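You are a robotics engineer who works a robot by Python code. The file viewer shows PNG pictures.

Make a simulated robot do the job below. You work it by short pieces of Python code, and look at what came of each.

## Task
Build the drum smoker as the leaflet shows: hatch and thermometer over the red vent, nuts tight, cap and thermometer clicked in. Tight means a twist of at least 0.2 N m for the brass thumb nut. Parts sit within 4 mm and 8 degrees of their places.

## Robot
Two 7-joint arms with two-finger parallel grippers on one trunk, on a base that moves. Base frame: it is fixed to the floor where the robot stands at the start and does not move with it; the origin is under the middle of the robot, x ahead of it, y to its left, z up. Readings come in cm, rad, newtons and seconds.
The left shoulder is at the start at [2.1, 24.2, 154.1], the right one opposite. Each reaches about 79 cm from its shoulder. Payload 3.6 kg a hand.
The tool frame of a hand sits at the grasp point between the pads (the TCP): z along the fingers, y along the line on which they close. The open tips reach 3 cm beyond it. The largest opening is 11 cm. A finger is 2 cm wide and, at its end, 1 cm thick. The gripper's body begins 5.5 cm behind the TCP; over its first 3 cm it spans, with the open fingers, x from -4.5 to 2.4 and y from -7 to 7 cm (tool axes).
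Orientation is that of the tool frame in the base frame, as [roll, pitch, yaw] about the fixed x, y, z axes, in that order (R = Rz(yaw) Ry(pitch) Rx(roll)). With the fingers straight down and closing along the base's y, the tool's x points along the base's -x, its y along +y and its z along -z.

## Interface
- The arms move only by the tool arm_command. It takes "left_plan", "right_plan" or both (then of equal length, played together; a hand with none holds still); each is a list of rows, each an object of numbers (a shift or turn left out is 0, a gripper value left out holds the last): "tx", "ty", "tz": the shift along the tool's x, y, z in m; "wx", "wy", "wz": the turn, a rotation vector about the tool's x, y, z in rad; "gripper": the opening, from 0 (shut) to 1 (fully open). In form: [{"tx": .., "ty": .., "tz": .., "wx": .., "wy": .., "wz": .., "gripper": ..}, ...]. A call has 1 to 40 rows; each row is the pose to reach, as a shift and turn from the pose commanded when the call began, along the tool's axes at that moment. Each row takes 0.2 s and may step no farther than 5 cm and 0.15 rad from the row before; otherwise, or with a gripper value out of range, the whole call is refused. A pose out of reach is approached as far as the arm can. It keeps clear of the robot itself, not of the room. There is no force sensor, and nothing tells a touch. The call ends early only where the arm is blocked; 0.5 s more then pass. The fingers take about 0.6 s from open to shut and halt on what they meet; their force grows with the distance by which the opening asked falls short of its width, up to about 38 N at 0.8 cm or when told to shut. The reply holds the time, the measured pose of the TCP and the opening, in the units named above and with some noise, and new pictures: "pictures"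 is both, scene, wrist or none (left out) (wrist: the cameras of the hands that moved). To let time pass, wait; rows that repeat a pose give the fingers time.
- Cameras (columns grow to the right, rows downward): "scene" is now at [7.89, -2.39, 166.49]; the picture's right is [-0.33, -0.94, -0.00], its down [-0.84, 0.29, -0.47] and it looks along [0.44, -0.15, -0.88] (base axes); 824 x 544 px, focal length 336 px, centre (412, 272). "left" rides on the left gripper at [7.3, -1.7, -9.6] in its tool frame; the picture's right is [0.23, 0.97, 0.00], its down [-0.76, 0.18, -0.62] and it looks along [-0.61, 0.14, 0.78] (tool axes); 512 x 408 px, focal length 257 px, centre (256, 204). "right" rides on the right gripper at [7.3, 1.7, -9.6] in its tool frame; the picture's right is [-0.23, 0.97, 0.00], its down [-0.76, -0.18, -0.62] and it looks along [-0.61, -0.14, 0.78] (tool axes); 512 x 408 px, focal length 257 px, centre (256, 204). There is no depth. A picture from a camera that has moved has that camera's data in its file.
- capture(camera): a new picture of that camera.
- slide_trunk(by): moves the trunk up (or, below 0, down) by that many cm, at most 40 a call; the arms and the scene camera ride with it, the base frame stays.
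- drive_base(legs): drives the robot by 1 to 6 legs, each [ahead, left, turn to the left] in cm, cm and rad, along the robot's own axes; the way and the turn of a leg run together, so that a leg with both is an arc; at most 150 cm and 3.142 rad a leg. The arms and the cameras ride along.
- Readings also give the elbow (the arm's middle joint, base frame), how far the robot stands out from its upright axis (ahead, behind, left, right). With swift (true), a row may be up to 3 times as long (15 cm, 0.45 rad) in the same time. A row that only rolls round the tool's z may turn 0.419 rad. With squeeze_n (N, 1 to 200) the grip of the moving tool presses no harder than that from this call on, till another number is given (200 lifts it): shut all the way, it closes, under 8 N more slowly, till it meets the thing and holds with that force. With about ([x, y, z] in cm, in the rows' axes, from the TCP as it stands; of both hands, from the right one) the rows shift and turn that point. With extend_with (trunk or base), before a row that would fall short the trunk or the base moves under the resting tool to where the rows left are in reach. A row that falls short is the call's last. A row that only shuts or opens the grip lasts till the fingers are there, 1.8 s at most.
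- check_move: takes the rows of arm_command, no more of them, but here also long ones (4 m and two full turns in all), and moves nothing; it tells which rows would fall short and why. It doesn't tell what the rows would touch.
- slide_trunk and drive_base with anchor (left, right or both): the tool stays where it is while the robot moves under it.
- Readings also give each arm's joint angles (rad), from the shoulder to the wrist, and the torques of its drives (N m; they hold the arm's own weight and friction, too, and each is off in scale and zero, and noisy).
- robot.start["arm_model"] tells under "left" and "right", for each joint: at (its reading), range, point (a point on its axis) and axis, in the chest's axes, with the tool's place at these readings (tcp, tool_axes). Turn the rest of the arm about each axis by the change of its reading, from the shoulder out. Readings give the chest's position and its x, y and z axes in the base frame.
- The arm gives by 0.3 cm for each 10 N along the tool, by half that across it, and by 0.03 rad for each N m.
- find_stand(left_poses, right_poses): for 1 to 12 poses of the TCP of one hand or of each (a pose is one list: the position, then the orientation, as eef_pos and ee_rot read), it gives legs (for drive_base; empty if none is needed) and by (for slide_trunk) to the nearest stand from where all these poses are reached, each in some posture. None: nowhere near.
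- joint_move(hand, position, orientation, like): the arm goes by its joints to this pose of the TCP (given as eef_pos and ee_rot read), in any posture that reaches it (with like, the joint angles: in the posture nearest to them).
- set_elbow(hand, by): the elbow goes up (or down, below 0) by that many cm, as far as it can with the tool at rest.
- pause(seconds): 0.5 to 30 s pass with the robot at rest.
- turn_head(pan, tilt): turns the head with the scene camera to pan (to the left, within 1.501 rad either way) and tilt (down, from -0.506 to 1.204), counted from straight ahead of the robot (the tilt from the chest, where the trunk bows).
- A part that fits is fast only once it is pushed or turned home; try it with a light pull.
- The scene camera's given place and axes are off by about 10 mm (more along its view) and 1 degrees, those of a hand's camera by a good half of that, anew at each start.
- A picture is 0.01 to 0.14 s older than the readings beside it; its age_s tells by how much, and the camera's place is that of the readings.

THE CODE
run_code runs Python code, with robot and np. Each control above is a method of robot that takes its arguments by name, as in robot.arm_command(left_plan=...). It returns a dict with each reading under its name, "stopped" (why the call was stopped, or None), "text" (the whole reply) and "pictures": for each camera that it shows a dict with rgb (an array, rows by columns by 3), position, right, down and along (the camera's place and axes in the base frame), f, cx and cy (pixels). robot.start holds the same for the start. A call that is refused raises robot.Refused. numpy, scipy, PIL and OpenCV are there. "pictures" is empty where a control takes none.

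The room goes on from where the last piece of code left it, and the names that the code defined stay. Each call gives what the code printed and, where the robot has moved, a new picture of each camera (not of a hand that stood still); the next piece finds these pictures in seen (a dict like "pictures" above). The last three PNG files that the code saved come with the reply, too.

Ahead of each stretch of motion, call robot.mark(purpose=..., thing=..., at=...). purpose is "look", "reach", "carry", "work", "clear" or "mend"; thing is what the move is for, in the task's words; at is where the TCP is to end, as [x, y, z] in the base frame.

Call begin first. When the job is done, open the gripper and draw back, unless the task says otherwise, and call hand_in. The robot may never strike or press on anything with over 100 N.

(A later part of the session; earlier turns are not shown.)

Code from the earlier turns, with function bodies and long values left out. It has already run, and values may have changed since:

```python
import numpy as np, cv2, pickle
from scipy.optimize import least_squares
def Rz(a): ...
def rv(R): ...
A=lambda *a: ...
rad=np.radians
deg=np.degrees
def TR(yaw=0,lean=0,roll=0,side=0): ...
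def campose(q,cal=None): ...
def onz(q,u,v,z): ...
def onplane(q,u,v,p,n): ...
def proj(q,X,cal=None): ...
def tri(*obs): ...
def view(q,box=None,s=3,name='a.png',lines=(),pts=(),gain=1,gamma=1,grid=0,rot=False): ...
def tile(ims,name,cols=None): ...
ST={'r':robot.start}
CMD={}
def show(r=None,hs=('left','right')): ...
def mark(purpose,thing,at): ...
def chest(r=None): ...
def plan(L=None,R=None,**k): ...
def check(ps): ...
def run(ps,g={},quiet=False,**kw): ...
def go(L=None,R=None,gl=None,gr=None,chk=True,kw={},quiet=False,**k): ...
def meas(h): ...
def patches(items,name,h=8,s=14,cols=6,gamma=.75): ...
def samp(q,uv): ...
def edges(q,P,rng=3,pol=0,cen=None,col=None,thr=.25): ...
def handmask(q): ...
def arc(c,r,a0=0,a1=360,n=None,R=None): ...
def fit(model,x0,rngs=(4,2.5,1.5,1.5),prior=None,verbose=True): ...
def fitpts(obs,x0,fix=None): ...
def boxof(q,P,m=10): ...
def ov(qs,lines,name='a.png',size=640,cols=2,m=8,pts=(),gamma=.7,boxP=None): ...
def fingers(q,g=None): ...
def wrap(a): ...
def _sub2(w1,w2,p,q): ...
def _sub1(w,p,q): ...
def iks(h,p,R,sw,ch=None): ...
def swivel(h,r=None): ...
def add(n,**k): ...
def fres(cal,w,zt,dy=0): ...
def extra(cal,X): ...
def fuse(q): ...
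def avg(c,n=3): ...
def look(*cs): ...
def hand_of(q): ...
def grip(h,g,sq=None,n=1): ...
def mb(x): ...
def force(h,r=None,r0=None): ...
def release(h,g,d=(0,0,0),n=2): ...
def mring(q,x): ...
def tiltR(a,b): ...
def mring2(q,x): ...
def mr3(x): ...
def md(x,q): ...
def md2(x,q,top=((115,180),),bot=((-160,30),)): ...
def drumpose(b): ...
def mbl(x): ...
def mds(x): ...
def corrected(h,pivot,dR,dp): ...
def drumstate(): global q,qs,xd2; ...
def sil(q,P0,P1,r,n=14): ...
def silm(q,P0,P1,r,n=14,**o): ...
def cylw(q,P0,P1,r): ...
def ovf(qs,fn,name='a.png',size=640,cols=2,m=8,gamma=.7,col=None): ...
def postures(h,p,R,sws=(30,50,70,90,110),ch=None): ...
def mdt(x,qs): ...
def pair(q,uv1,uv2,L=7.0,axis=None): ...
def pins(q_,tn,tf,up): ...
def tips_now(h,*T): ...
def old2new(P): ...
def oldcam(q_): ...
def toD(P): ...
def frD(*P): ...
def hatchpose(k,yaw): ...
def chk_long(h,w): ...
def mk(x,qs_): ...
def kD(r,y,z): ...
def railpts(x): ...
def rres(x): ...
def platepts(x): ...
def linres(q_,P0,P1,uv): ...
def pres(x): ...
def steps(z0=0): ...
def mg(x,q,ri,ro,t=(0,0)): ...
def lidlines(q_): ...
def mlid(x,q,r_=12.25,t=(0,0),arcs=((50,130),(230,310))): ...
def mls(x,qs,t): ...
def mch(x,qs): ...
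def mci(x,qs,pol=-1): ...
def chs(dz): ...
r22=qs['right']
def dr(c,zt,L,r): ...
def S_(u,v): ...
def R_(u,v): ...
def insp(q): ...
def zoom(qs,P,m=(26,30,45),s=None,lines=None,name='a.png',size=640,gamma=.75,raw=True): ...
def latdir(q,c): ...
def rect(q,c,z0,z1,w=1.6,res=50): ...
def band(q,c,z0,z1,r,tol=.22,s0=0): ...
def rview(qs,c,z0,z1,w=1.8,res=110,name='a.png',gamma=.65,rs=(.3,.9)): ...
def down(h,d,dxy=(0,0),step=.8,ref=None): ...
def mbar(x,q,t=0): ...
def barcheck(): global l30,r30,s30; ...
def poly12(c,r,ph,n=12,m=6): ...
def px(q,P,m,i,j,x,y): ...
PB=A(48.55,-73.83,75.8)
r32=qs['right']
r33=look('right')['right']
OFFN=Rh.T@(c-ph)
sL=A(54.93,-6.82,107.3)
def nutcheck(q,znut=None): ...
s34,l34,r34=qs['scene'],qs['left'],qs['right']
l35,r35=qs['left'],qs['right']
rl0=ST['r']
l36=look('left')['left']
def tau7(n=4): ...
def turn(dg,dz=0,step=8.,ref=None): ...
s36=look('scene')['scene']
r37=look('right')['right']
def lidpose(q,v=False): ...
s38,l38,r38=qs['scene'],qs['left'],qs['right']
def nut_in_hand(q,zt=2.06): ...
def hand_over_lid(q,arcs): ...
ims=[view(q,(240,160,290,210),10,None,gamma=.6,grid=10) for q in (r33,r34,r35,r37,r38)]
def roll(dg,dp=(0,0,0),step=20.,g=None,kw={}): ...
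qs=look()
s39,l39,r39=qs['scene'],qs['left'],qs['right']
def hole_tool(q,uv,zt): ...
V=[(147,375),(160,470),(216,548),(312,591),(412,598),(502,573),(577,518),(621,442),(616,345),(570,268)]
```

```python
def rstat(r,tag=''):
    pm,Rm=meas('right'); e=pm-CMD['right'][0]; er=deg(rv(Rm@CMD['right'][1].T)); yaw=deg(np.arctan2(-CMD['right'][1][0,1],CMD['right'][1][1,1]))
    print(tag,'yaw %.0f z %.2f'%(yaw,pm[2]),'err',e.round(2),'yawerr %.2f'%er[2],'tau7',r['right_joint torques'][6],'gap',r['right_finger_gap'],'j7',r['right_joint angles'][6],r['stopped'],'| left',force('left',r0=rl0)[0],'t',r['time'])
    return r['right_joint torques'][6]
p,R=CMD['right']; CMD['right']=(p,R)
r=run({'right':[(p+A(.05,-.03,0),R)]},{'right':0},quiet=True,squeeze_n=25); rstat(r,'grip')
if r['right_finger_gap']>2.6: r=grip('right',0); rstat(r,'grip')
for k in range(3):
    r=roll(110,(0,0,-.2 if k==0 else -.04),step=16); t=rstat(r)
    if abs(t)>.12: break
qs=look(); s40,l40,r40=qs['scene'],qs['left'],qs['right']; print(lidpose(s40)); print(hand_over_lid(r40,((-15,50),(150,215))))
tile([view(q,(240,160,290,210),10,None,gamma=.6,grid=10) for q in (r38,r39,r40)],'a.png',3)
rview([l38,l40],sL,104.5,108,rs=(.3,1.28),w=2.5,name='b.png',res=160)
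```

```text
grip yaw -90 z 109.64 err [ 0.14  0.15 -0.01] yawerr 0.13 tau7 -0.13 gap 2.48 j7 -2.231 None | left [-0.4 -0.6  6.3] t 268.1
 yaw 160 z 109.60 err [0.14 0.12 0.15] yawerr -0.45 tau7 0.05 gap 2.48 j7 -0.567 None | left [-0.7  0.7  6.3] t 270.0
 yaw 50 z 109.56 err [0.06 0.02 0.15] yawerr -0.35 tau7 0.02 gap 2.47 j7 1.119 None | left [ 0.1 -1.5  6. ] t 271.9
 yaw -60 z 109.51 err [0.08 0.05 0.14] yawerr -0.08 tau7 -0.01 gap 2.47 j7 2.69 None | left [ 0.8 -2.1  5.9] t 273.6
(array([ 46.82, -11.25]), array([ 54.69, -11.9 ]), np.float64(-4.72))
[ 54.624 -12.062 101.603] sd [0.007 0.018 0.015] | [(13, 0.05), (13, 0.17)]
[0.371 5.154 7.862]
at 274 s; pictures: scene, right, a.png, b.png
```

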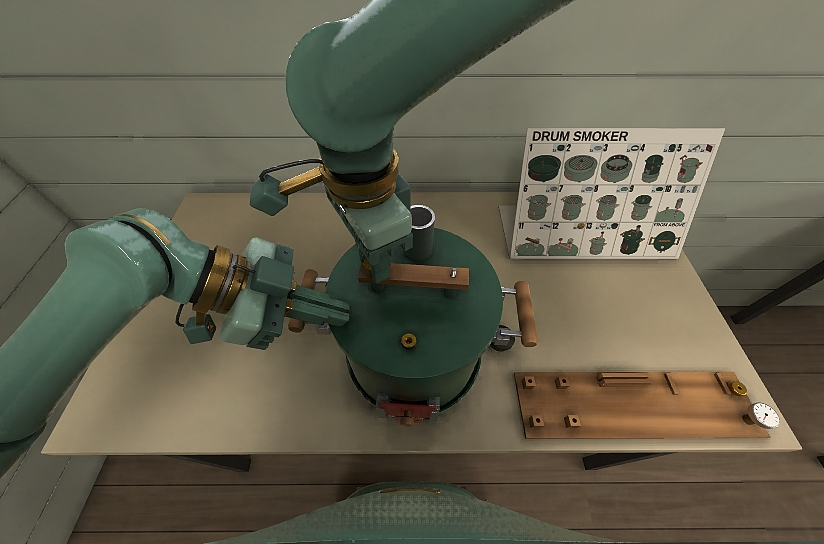

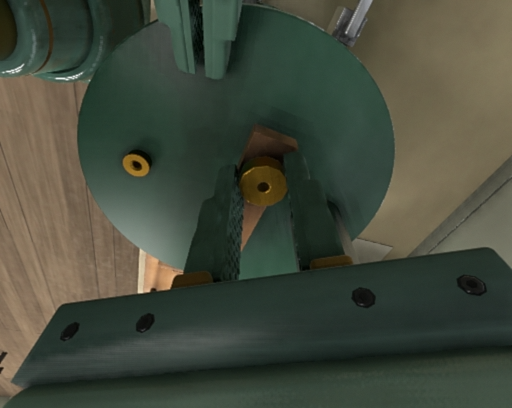

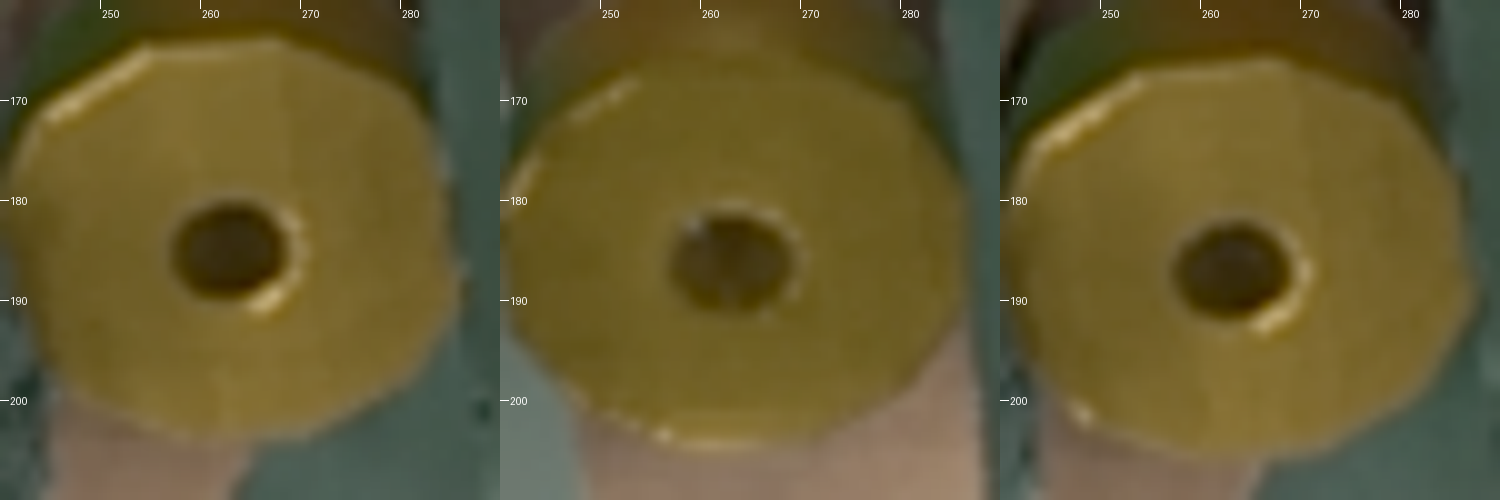

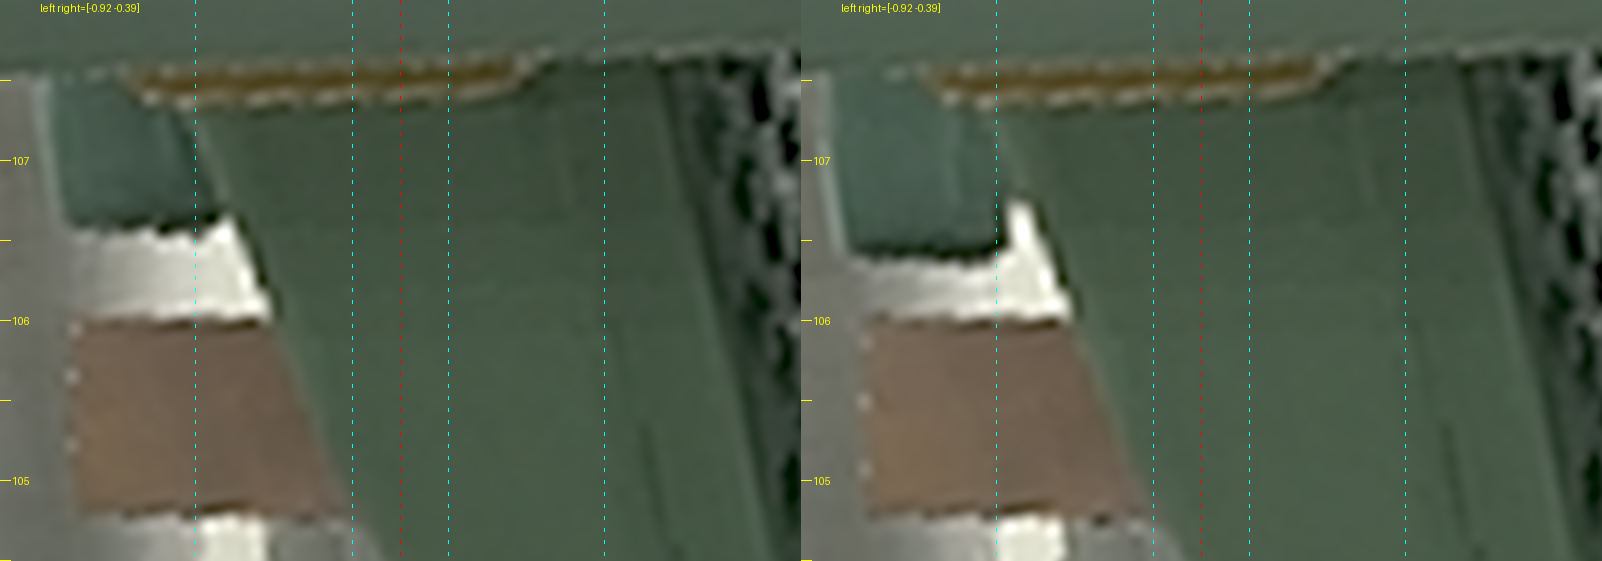

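```python
def rewind(dg,zc,dxy=(0,0),g=3.4):
    p,R=CMD['right']
    run({'right':[(p+A(0,0,.14),R)]},{'right':g/11},quiet=True)
    p,R=CMD['right']; r=roll(-dg,(dxy[0],dxy[1],zc-p[2]),step=22); rstat(r,'back'); return r
def regrip(sq=25):
    r=run({'right':[CMD['right']]},{'right':0},quiet=True,squeeze_n=sq)
    if r['right_finger_gap']>2.6: r=grip('right',0)
    rstat(r,'grip'); return r
rewind(330,109.8)
r41=look('right')['right']; print(hand_over_lid(r41,((-15,50),(150,215))))
regrip()
r=roll(75,(0,0,-.18),step=16); t=rstat(r)
qs=look('scene','right'); s42=qs['scene']; print(lidpose(s42))
rview([s36,s42],sL,104.5,111.5,rs=(.3,1.28),name='b.png')
tile([view(q,(240,160,290,210),10,None,gamma=.6,grid=10) for q in (r39,r41,qs['right'])],'a.png',3)
```

```text
back yaw -90 z 109.84 err [ 0.2  -0.02  0.04] yawerr 0.47 tau7 0.0 gap 3.35 j7 -2.244 None | left [ 0.4 -1.   6.5] t 277.8
[ 54.564 -12.079 101.61 ] sd [0.007 0.015 0.013] | [(16, 0.09), (12, 0.07)]
[0.481 5.106 8.217]
grip yaw -90 z 109.65 err [ 0.06 -0.   -0.15] yawerr 0.24 tau7 0.07 gap 2.48 j7 -2.241 None | left [-0.8 -0.7  6.5] t 278.7
 yaw -165 z 109.62 err [ 0.08 -0.01  0.  ] yawerr -0.39 tau7 0.01 gap 2.48 j7 -1.119 None | left [-0.7 -1.1  6.5] t 280.4
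(array([ 46.81, -11.29]), array([ 54.68, -11.91]), np.float64(-4.46))
at 280 s; pictures: scene, right, b.png, a.png
```

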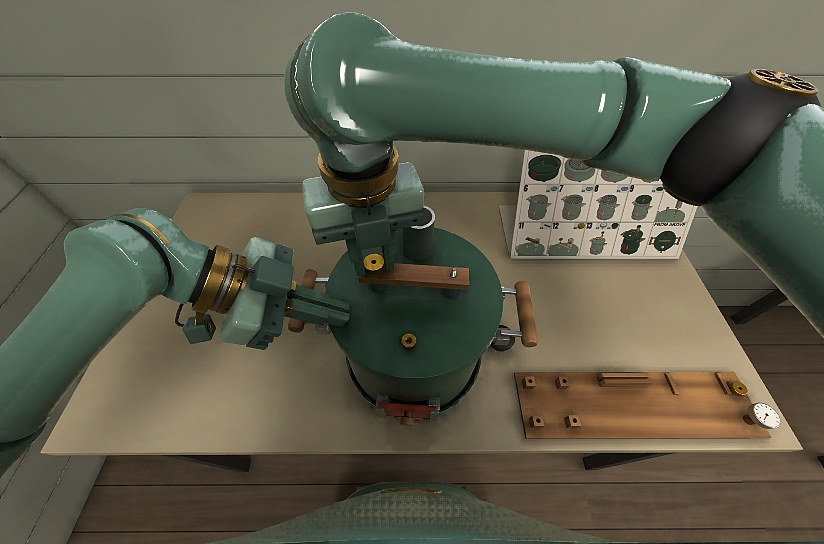

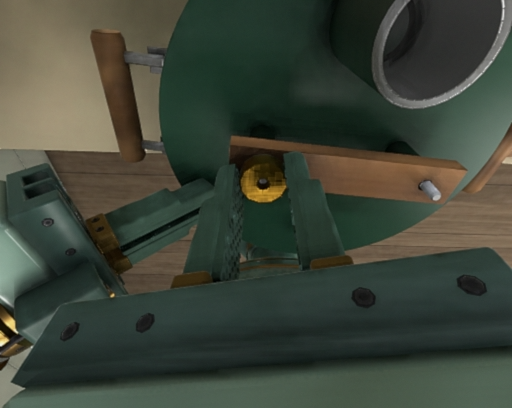

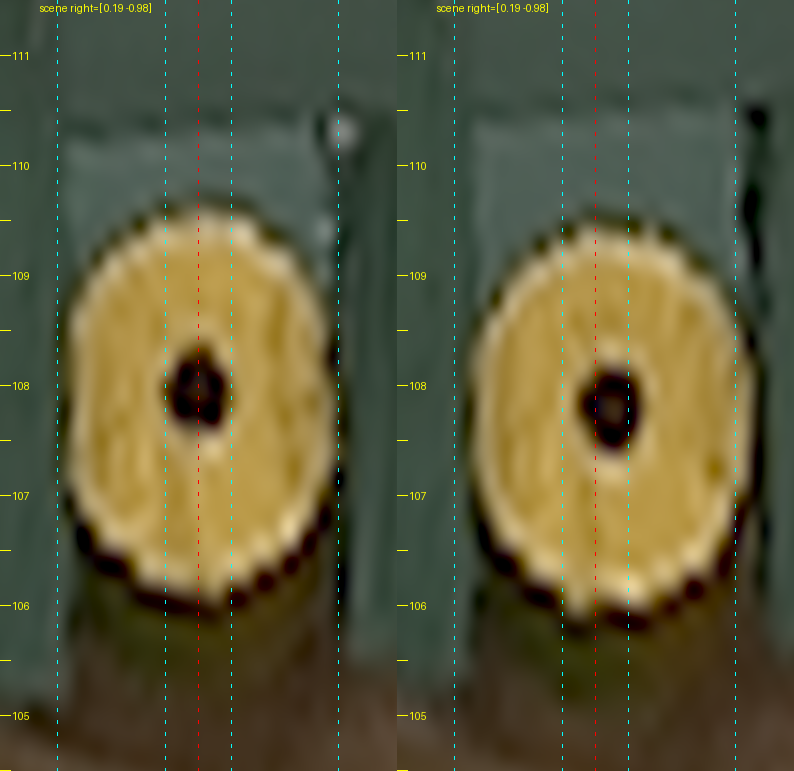

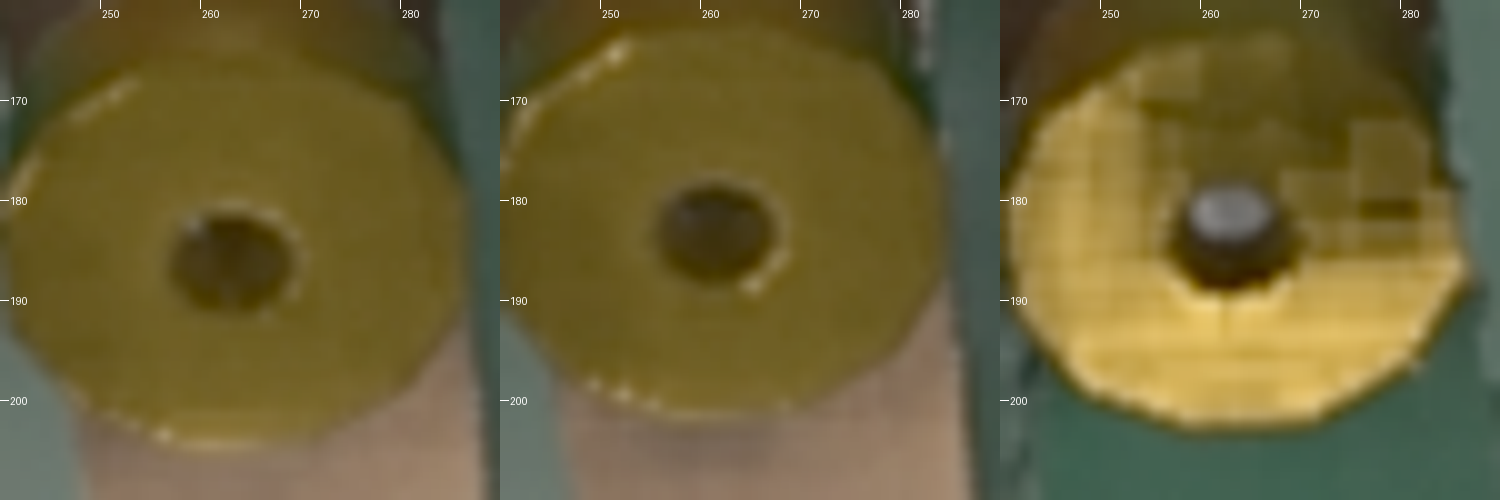

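```python
for k in range(3):
    r=roll(85,(0,0,-.08 if k==0 else -.03),step=15); t=rstat(r)
    if abs(t)>.12: break
qs=look(); print(lidpose(qs['scene'])); r43=qs['right']; print(hand_over_lid(r43,((-15,50),(150,215))))
tile([view(q,(240,160,290,210),10,None,gamma=.6,grid=10) for q in (r38,r40,r43)],'a.png',3)
```

```text
yaw 110 z 109.72 err [0.12 0.05 0.18] yawerr -0.19 tau7 0.0 gap 2.48 j7 0.192 None | left [-0.7 -1.4  6.5] t 281.9
 yaw 25 z 109.68 err [0.11 0.06 0.17] yawerr -0.39 tau7 -0.01 gap 2.48 j7 1.48 None | left [-0.3 -1.2  5.5] t 283.4
 yaw -60 z 109.67 err [0.21 0.1  0.19] yawerr -0.25 tau7 0.0 gap 2.48 j7 2.721 None | left [ 0.3 -1.8  5.9] t 284.9
(array([ 46.84, -11.28]), array([ 54.7 , -11.94]), np.float64(-4.8))
[ 54.603 -12.005 101.676] sd [0.007 0.019 0.016] | [(13, 0.06), (14, 0.19)]
[0.363 5.17  8.015]
at 285 s; pictures: scene, right, a.png
```

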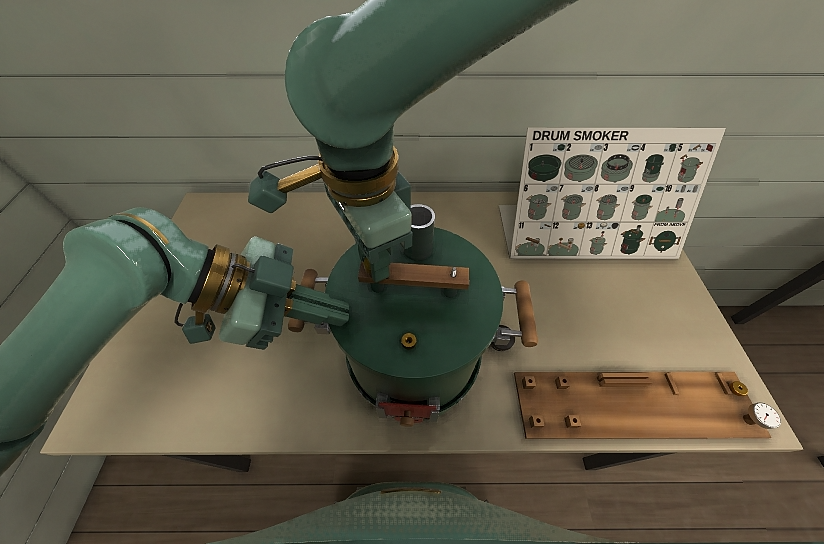

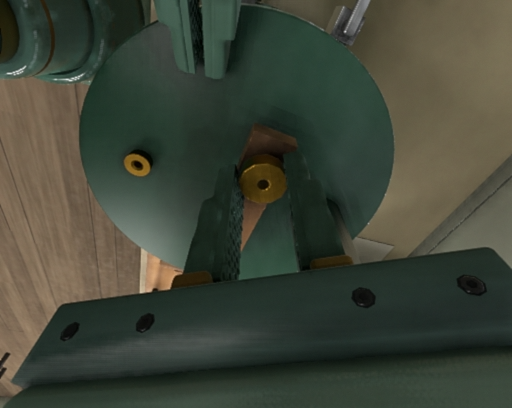

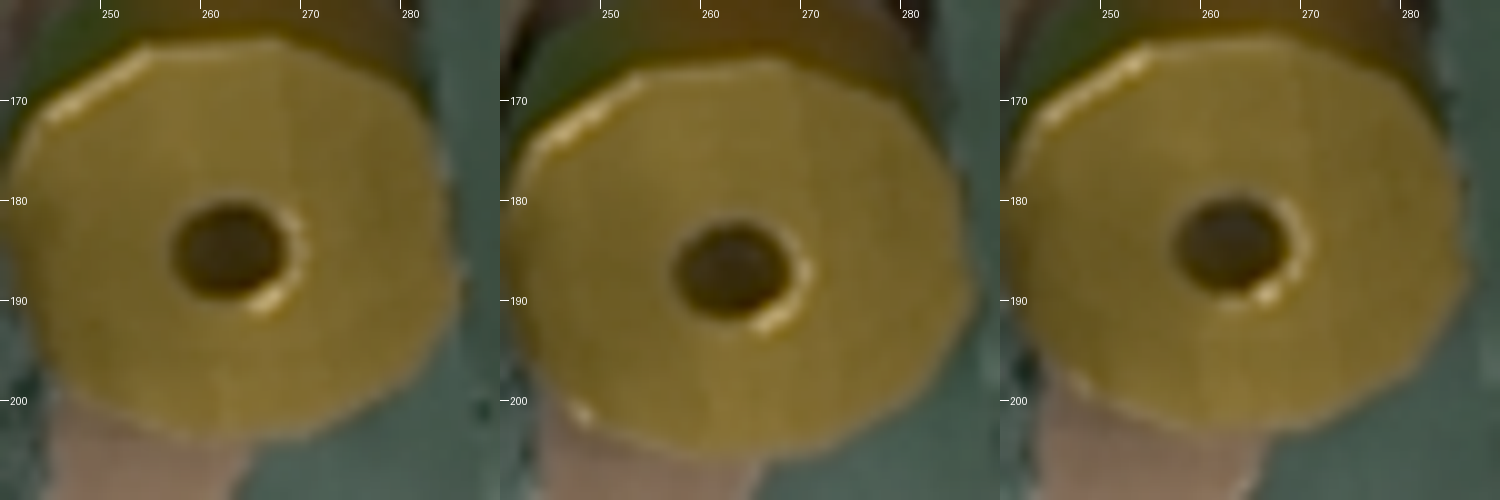

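```python
rewind(330,109.68,(-.06,.06))
regrip()
for k in range(6):
    r=roll(55,(0,0,-.2 if k==0 else -.02),step=14); t=rstat(r)
    if abs(t)>.12: break
qs=look(); print(lidpose(qs['scene'])); r44=qs['right']
tile([view(q,(240,160,290,210),10,None,gamma=.6,grid=10) for q in (r43,r44)],'a.png',3)
```

```text
back yaw -90 z 109.65 err [ 0.11 -0.02 -0.03] yawerr 0.24 tau7 -0.03 gap 3.38 j7 -2.238 None | left [-0.4 -0.6  6.4] t 289.0
grip yaw -90 z 109.79 err [0.26 0.07 0.11] yawerr 0.36 tau7 0.02 gap 2.35 j7 -2.241 None | left [-1.  -0.9  6.2] t 289.8
 yaw -145 z 109.78 err [0.3  0.04 0.3 ] yawerr -0.11 tau7 0.01 gap 2.35 j7 -1.422 None | left [-1.1 -0.8  6.7] t 291.0
 yaw 160 z 109.64 err [ 0.22 -0.05  0.18] yawerr -0.23 tau7 0.03 gap 2.35 j7 -0.583 None | left [-1.5 -0.9  6.6] t 292.3
 yaw 105 z 109.62 err [ 0.19 -0.09  0.18] yawerr 0.06 tau7 0.01 gap 2.35 j7 0.271 None | left [-0.6 -0.5  6.1] t 293.4
 yaw 50 z 109.60 err [ 0.1  -0.07  0.18] yawerr -0.06 tau7 -0.01 gap 2.35 j7 1.11 None | left [-0.2 -2.8  5.2] t 294.5
 yaw -5 z 109.64 err [ 0.11 -0.08  0.24] yawerr -0.02 tau7 0.01 gap 2.35 j7 1.922 None | left [-0.1 -2.1  5.6] t 295.6
 yaw -60 z 109.63 err [ 0.16 -0.04  0.25] yawerr 0.03 tau7 0.0 gap 2.35 j7 2.681 None | left [-0.6 -0.6  6.5] t 296.7
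(array([ 46.82, -11.26]), array([ 54.68, -11.92]), np.float64(-4.82))
at 297 s; pictures: scene, a.png
```

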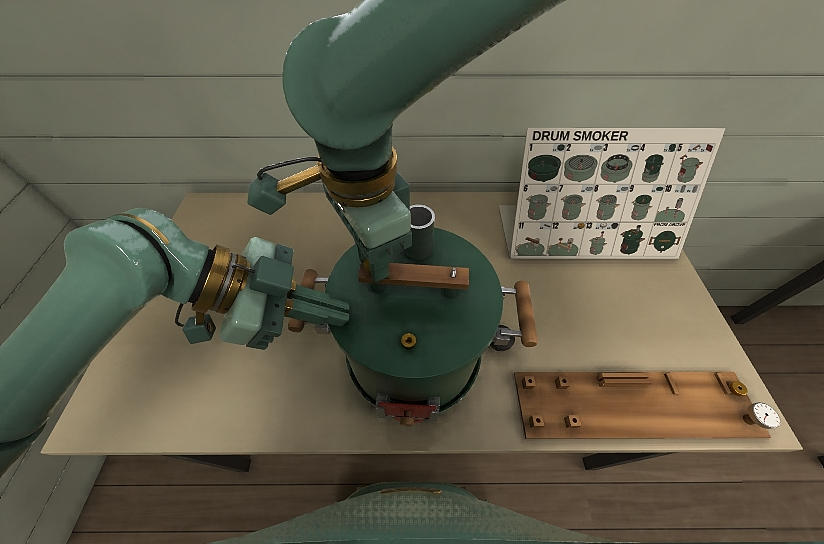

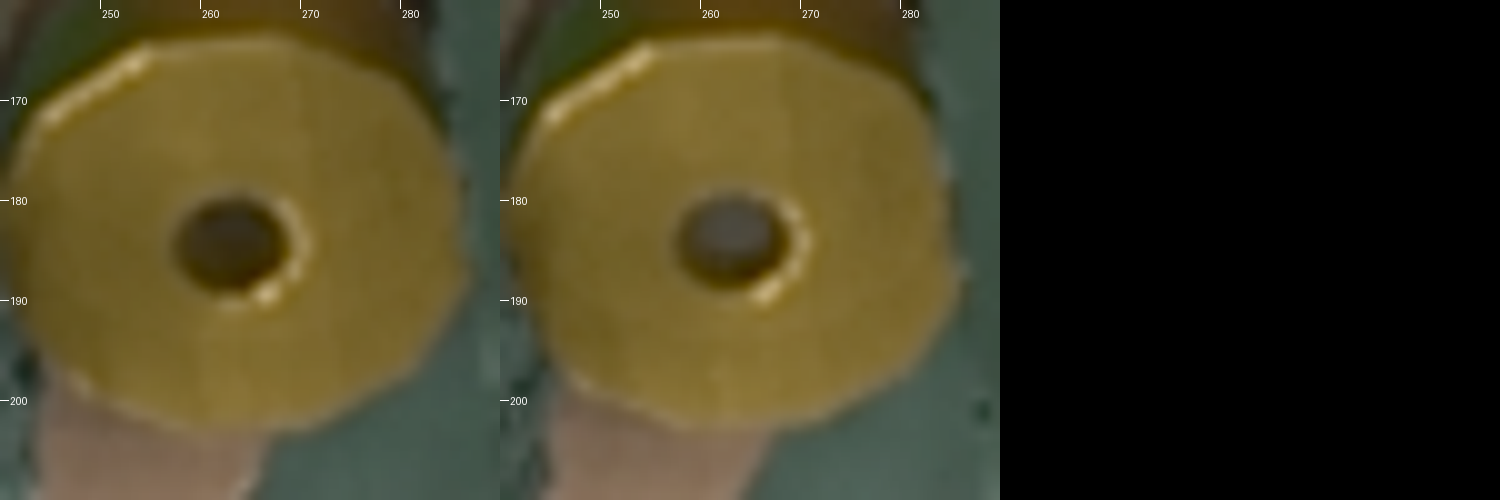

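```python
def holefit(q):
    im=np.asarray(q['rgb'],float)[172:198,250:276]; y=(im[...,0]+im[...,1])/2-im[...,2]; 
    m=np.clip((np.median(y)*.8-y)/(np.median(y)*.3),0,1); vv,uu=np.mgrid[172:198,250:276]+.5
    return (m*uu).sum()/m.sum(),(m*vv).sum()/m.sum()
for n,q in (('r35',r35),('r38',r38),('r39',r39),('r40',r40),('r41',r41),('r43',r43),('r44',r44)):
    x=fit(lambda x:[(q,arc(x,12.2,a,b),dict(cen=x,pol=1)) for a,b in ((-15,50),(150,215))],A(54.6,-11.85,101.75),rngs=(4,2,1.2),verbose=False)
    uv=holefit(q); P=onplane(q,*uv,x+A(.37,5.1,0),A(*(campose(q)[0]-x-A(.37,5.1,0))[:2],0)); print(n,np.round(uv,2),(P-x).round(3))
qs=look('left'); rview([l38,l40,qs['left']],sL,104.5,108,rs=(.3,1.28),w=2.5,name='b.png',res=110)
view(r44,(250,172,276,198),30,'a.png',gamma=.5,grid=2);
```

```text
r35 [262.66 184.77] [0.336 5.097 6.316]
r38 [262.66 184.99] [0.383 5.105 6.237]
r39 [262.99 186.1 ] [0.37 5.1  6.22]
r40 [262.88 186.93] [0.382 5.104 6.138]
r41 [261.27 183.13] [0.391 5.096 6.166]
r43 [262.76 184.28] [0.377 5.102 6.016]
r44 [262.87 183.91] [0.386 5.105 5.963]
at 297 s; pictures: b.png, a.png
```

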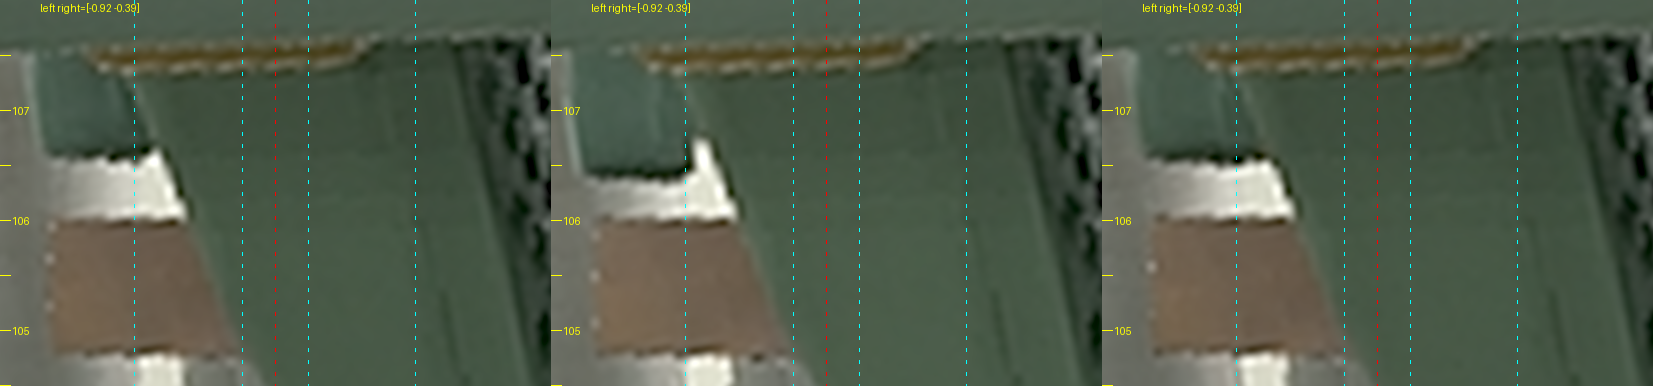

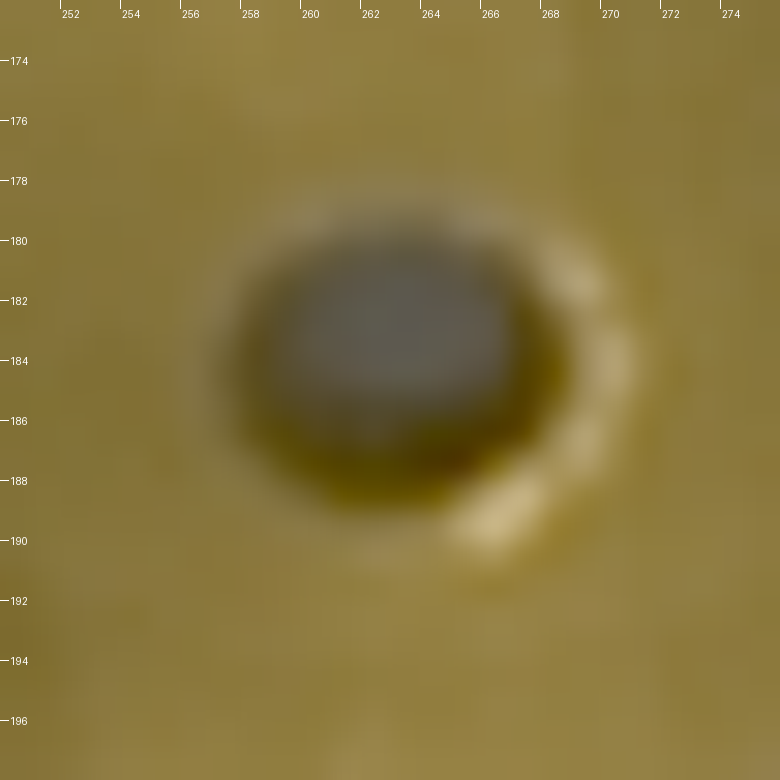

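```python
rewind(330,109.62,(0,0))
regrip()
tot=0
for k in range(9):
    a=60 if k==0 else 30
    r=roll(a,(0,0,-.18 if k==0 else -.005),step=12); t=rstat(r); tot+=a
    if abs(t)>.1: break
print(tot)
qs=look(); print(lidpose(qs['scene'])); r45=qs['right']
tile([view(q,(240,160,290,210),10,None,gamma=.6,grid=10) for q in (r44,r45)],'a.png',3)
```

```text
back yaw -90 z 109.69 err [0.12 0.11 0.07] yawerr 0.36 tau7 0.02 gap 3.44 j7 -2.239 None | left [-0.3 -0.7  7.1] t 300.9
grip yaw -90 z 109.67 err [0.16 0.12 0.05] yawerr 0.07 tau7 -0.01 gap 2.47 j7 -2.236 None | left [-0.4 -0.   6.8] t 301.7
 yaw -150 z 109.54 err [0.18 0.   0.1 ] yawerr -0.21 tau7 0.01 gap 2.47 j7 -1.34 None | left [-1.  -1.4  6.4] t 303.1
 yaw 180 z 109.52 err [ 0.17 -0.03  0.08] yawerr -0.29 tau7 0.04 gap 2.5 j7 -0.885 None | left [-0.  -1.7  6. ] t 304.0
 yaw 150 z 109.56 err [ 0.1  -0.14  0.13] yawerr -0.19 tau7 -0.06 gap 2.34 j7 -0.421 None | left [-0.3 -1.   6.3] t 305.1
 yaw 120 z 109.55 err [ 0.09 -0.11  0.12] yawerr 0.70 tau7 0.41 gap 2.34 j7 0.033 None | left [-0.  -1.7  5.4] t 306.1
150
(array([ 46.78, -11.27]), array([ 54.67, -11.89]), np.float64(-4.49))
at 306 s; pictures: scene, right, a.png
```

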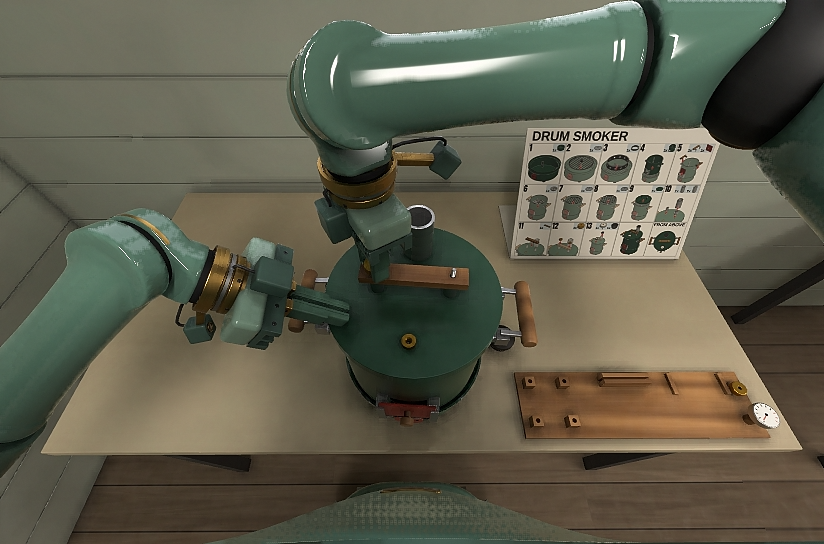

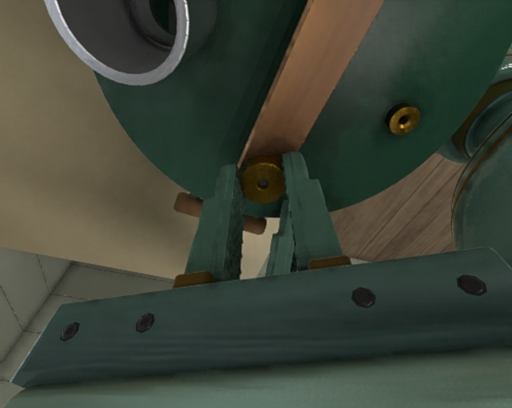

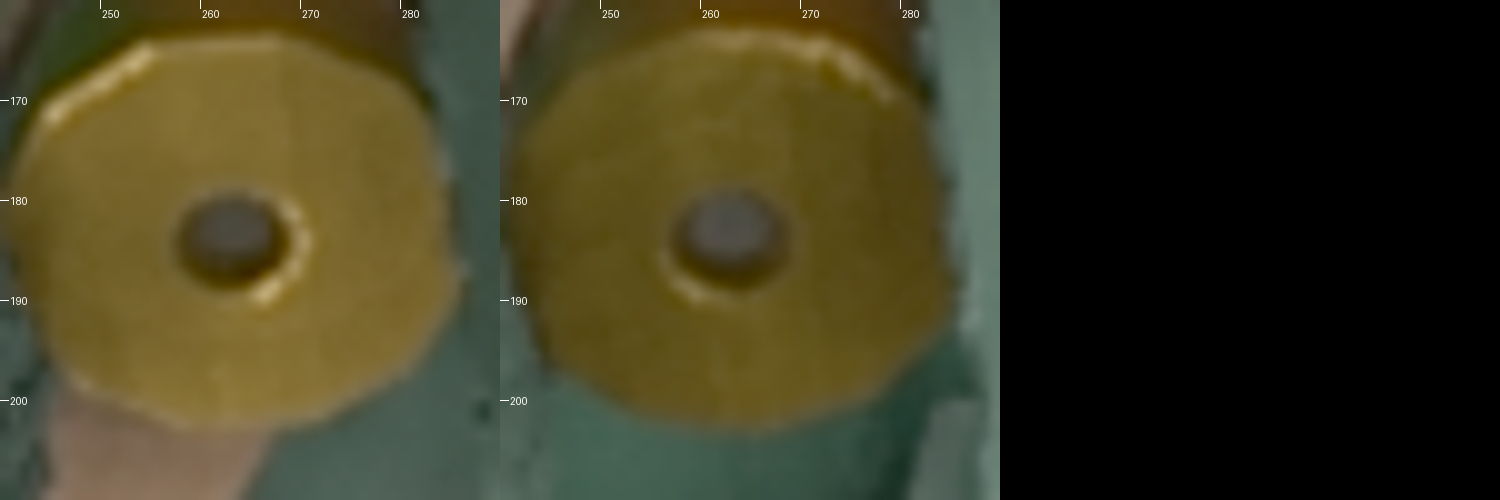

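```python
p,R=CMD['right']
mark('clear','brass thumb nut',p+A(0,0,6))
release('right',3.4/11,(.05,0,.12),n=1)
p,R=CMD['right']
NB=A(48.5,-73.98,76.08)
mark('reach','brass thumb nut',NB+A(0,0,2.35))
Rn=TR(151.5,0)
w=[(p+A(0,0,6),R),(A(53,-27,114.5),TR(128,0)),(A(49,-62,102),TR(143,0)),(NB+A(0,0,11),Rn),(NB+A(0,0,4.3),Rn)]
go(R=w,rc=3,gr=3.4/11)
print('left',force('left',r0=rl0))
qs=look('right','scene'); r46=qs['right']; s46=qs['scene']; print(lidpose(s46))
view(r46,(160,80,380,240),5,'a.png',gamma=.8,grid=20,lines=[poly12(NB,1.29,16.5)]);
rview([s46],sL,103,110,rs=(.3,1.28),name='b.png')
```

```text
t 311.9 stopped None
right [ 48.62 -74.    80.34] z [-0.001  0.001 -1.   ] y [-0.476 -0.879 -0.   ] gap 3.45 err [ 0.12 -0.02 -0.04] [0.05 0.04 0.08]
   q [0.988, 1.237, -1.833, 1.0, 2.168, -0.845, -2.798] tau [7.55, 9.85, 3.23, -1.5, -0.01, -0.11, 0.0] elbow [ 31. -64. 120.]
left (array([-1. , -0.7,  6.2]), array([-0.02,  0.01,  0.03]))
(array([ 46.78, -11.27]), array([ 54.66, -11.89]), np.float64(-4.53))
at 312 s; pictures: scene, right, a.png, b.png
```

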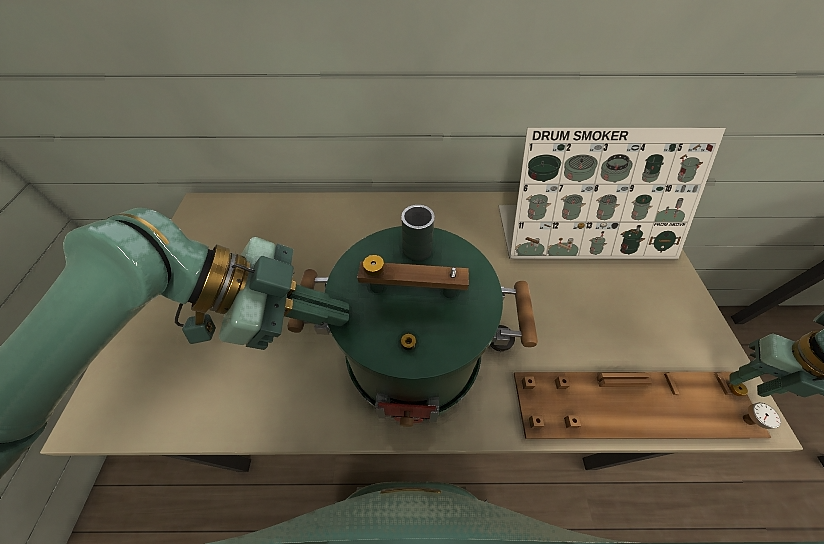

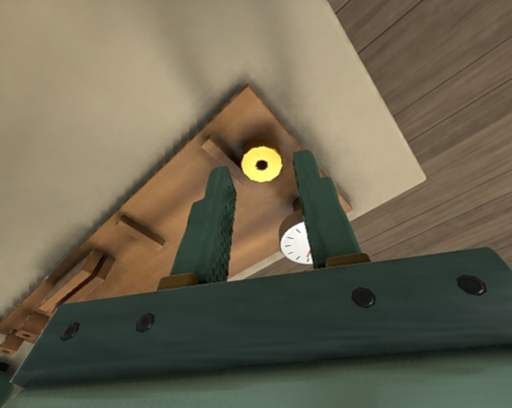

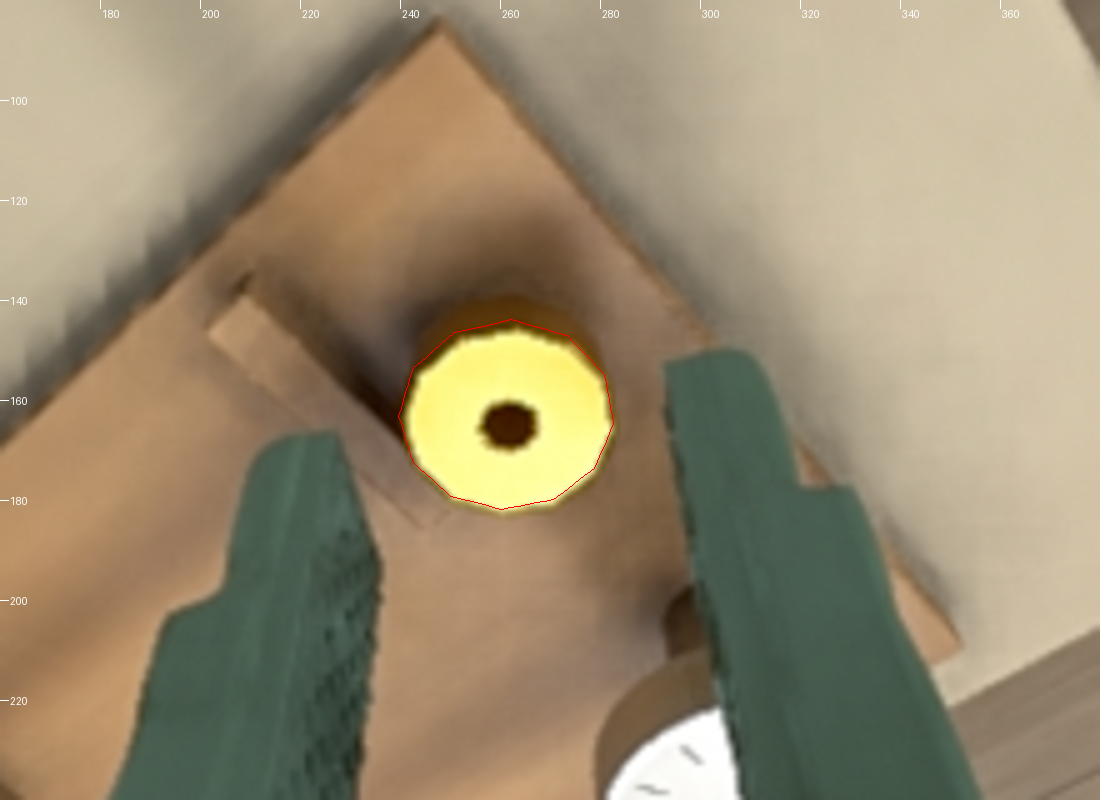

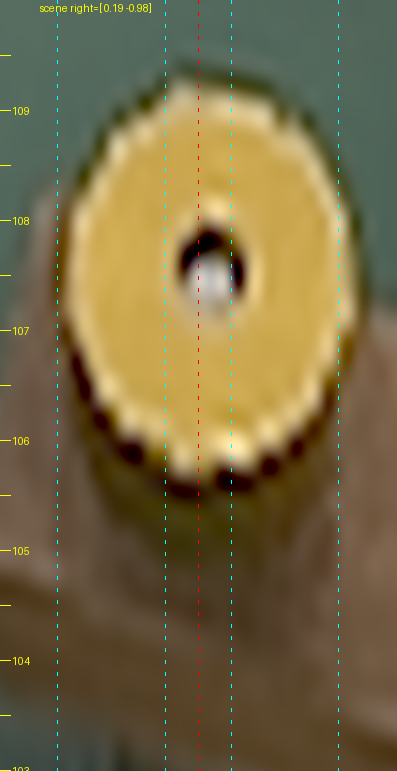

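```python
ph,Rh=hand_of(r46)
print('tri',tri((r46,262,165),px(r22,PB,45,1,0,585,213),(r32,202,14)))
print('strip',tri((r46,160+422/5,80+528/5),px(r22,PB,45,1,0,720,104),(r32,100+443/4,20+208/4)),tri((r46,160+206/5,80+332/5),(r32,100+114/4,20+76/4)))
c=onz(r46,262,165,76.15); print(c,c-ph)
p,R=CMD['right']; d=c-ph
pg=A(p[0]+d[0],p[1]+d[1],78.5); r0_=ST['r']
run({'right':[(A(pg[0],pg[1],79.5),R),(pg,R)]},{},quiet=True); print(force('right',r0=r0_),meas('right')[0]-pg)
grip('right',0,sq=25)
r47=look('right')['right']; view(r47,(210,130,320,230),9,'a.png',gamma=.8,grid=10);
```

```text
tri (array([ 48.428, -73.956,  76.17 ]), [array([-0.2,  0.7]), array([-0.4, -1.2]), array([-2. , -1.8])])
strip (array([ 47.614, -71.733,  75.35 ]), [array([0.1, 0.9]), array([-0.3, -1.4]), array([-2.2, -1.7])]) (array([ 51.47 , -71.691,  75.246]), [array([-0.5,  0.3]), array([ 0.4, -0.6])])
[ 48.447 -73.989  76.15 ] [-0.123  0.119 -4.172]
(array([-0.3,  1.1,  2.7]), array([-0.28, -0.21, -0.03])) [ 0.005 -0.009  0.11 ]
right gap 2.5 t 313.9 err [-0.    0.03  0.11]
at 314 s; pictures: scene, right, a.png
```

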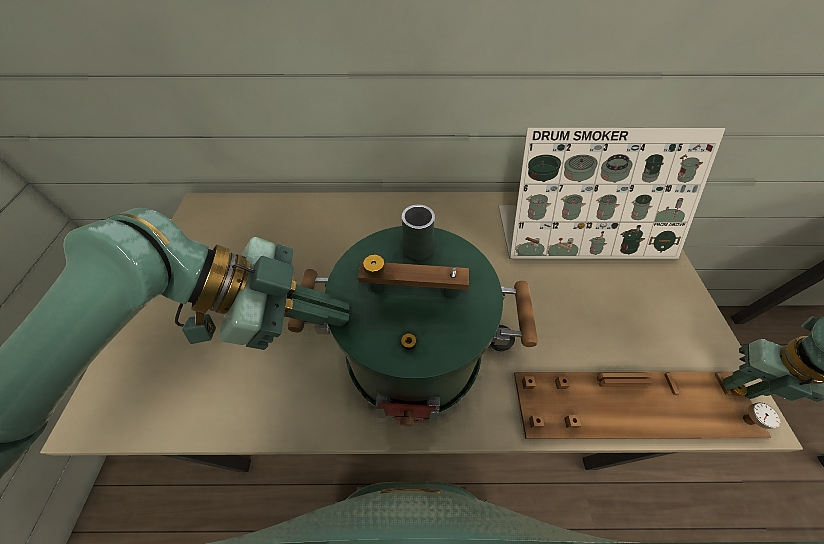

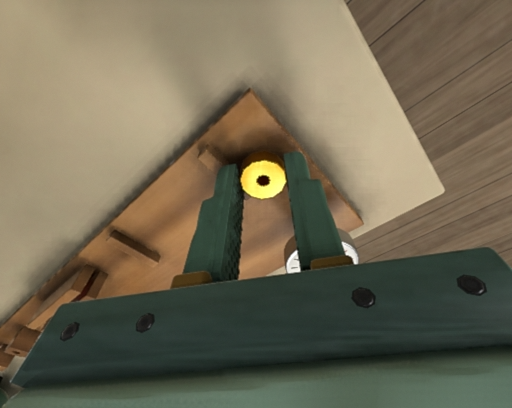

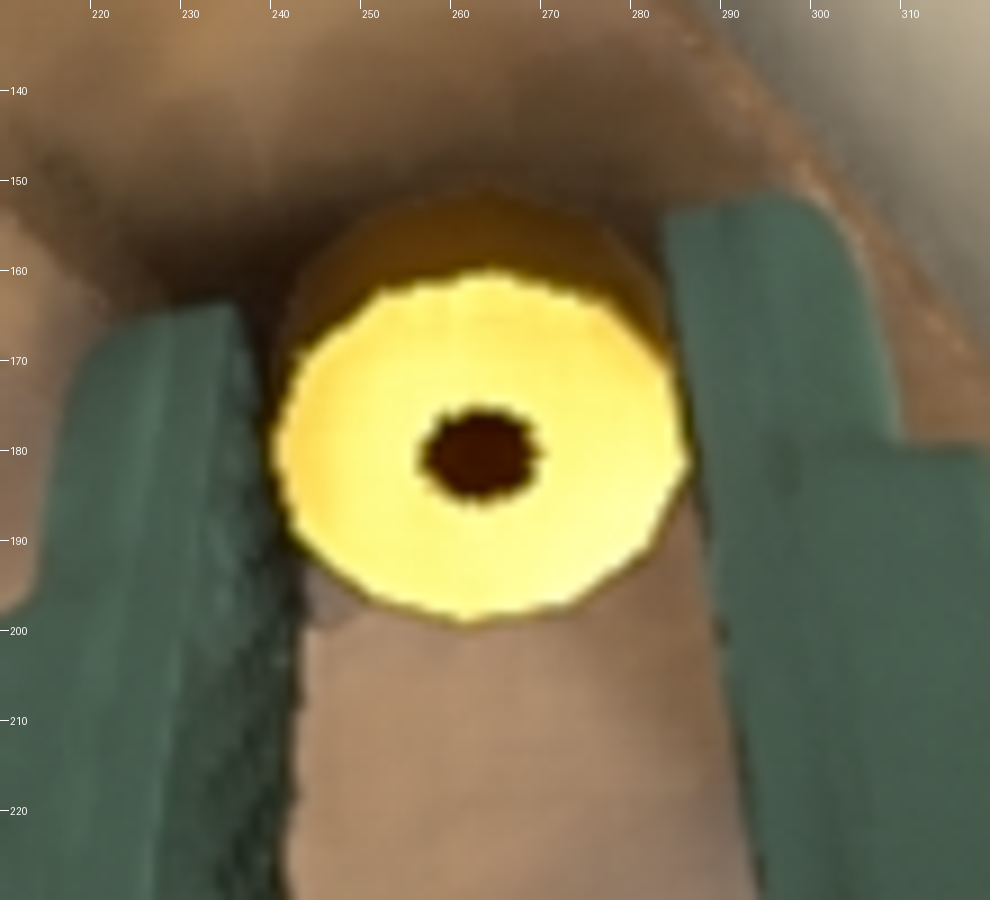

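```python
Rt=TR(306,0); OFFN=A(-.04,0,2.37); tg=A(53.96,-16.85,111.8)-Rt@A(OFFN[0],OFFN[1],0)
mark('carry','brass thumb nut',tg-A(0,0,1.7))
p,R=CMD['right']
w=[(p+A(0,0,8),R),(A(50,-60,102),TR(185,0)),(A(53,-36,115),TR(250,0)),(tg+A(0,0,3.5),TR(300,0)),(tg,Rt)]
ps=plan(R=w,rc=4,w=.14); print(len(ps['right']),check(ps))
go(R=w,rc=4,w=.14)
qs=look(); s48,l48,r48=qs['scene'],qs['left'],qs['right']
sR=A(54.2,-16.87,107.28)
rview([s46,s48,r48],sR,104.5,111.5,rs=(.3,1.28))
nutcheck(r48)
```

```text
24 every row is in reach
t 319.2 stopped None
right [ 54.03 -16.79 111.73] z [-0.004  0.001 -1.   ] y [ 0.81   0.587 -0.003] gap 2.5 err [ 0.1   0.02 -0.07] [ 0.05  0.22 -0.06]
   q [1.47, 0.387, -1.306, 1.977, 2.33, -2.285, -2.944] tau [13.57, 0.22, 7.38, 1.09, 0.13, -0.1, 0.03] elbow [ 51. -45. 124.]
nut [ 54.09 -16.88 109.29] boss [ 46.87 -11.42] nut-boss [ 7.22 -5.46] wanted L [8.16 4.4 ] R [ 7.43 -5.65]
at 319 s; pictures: scene, right, a.png
```

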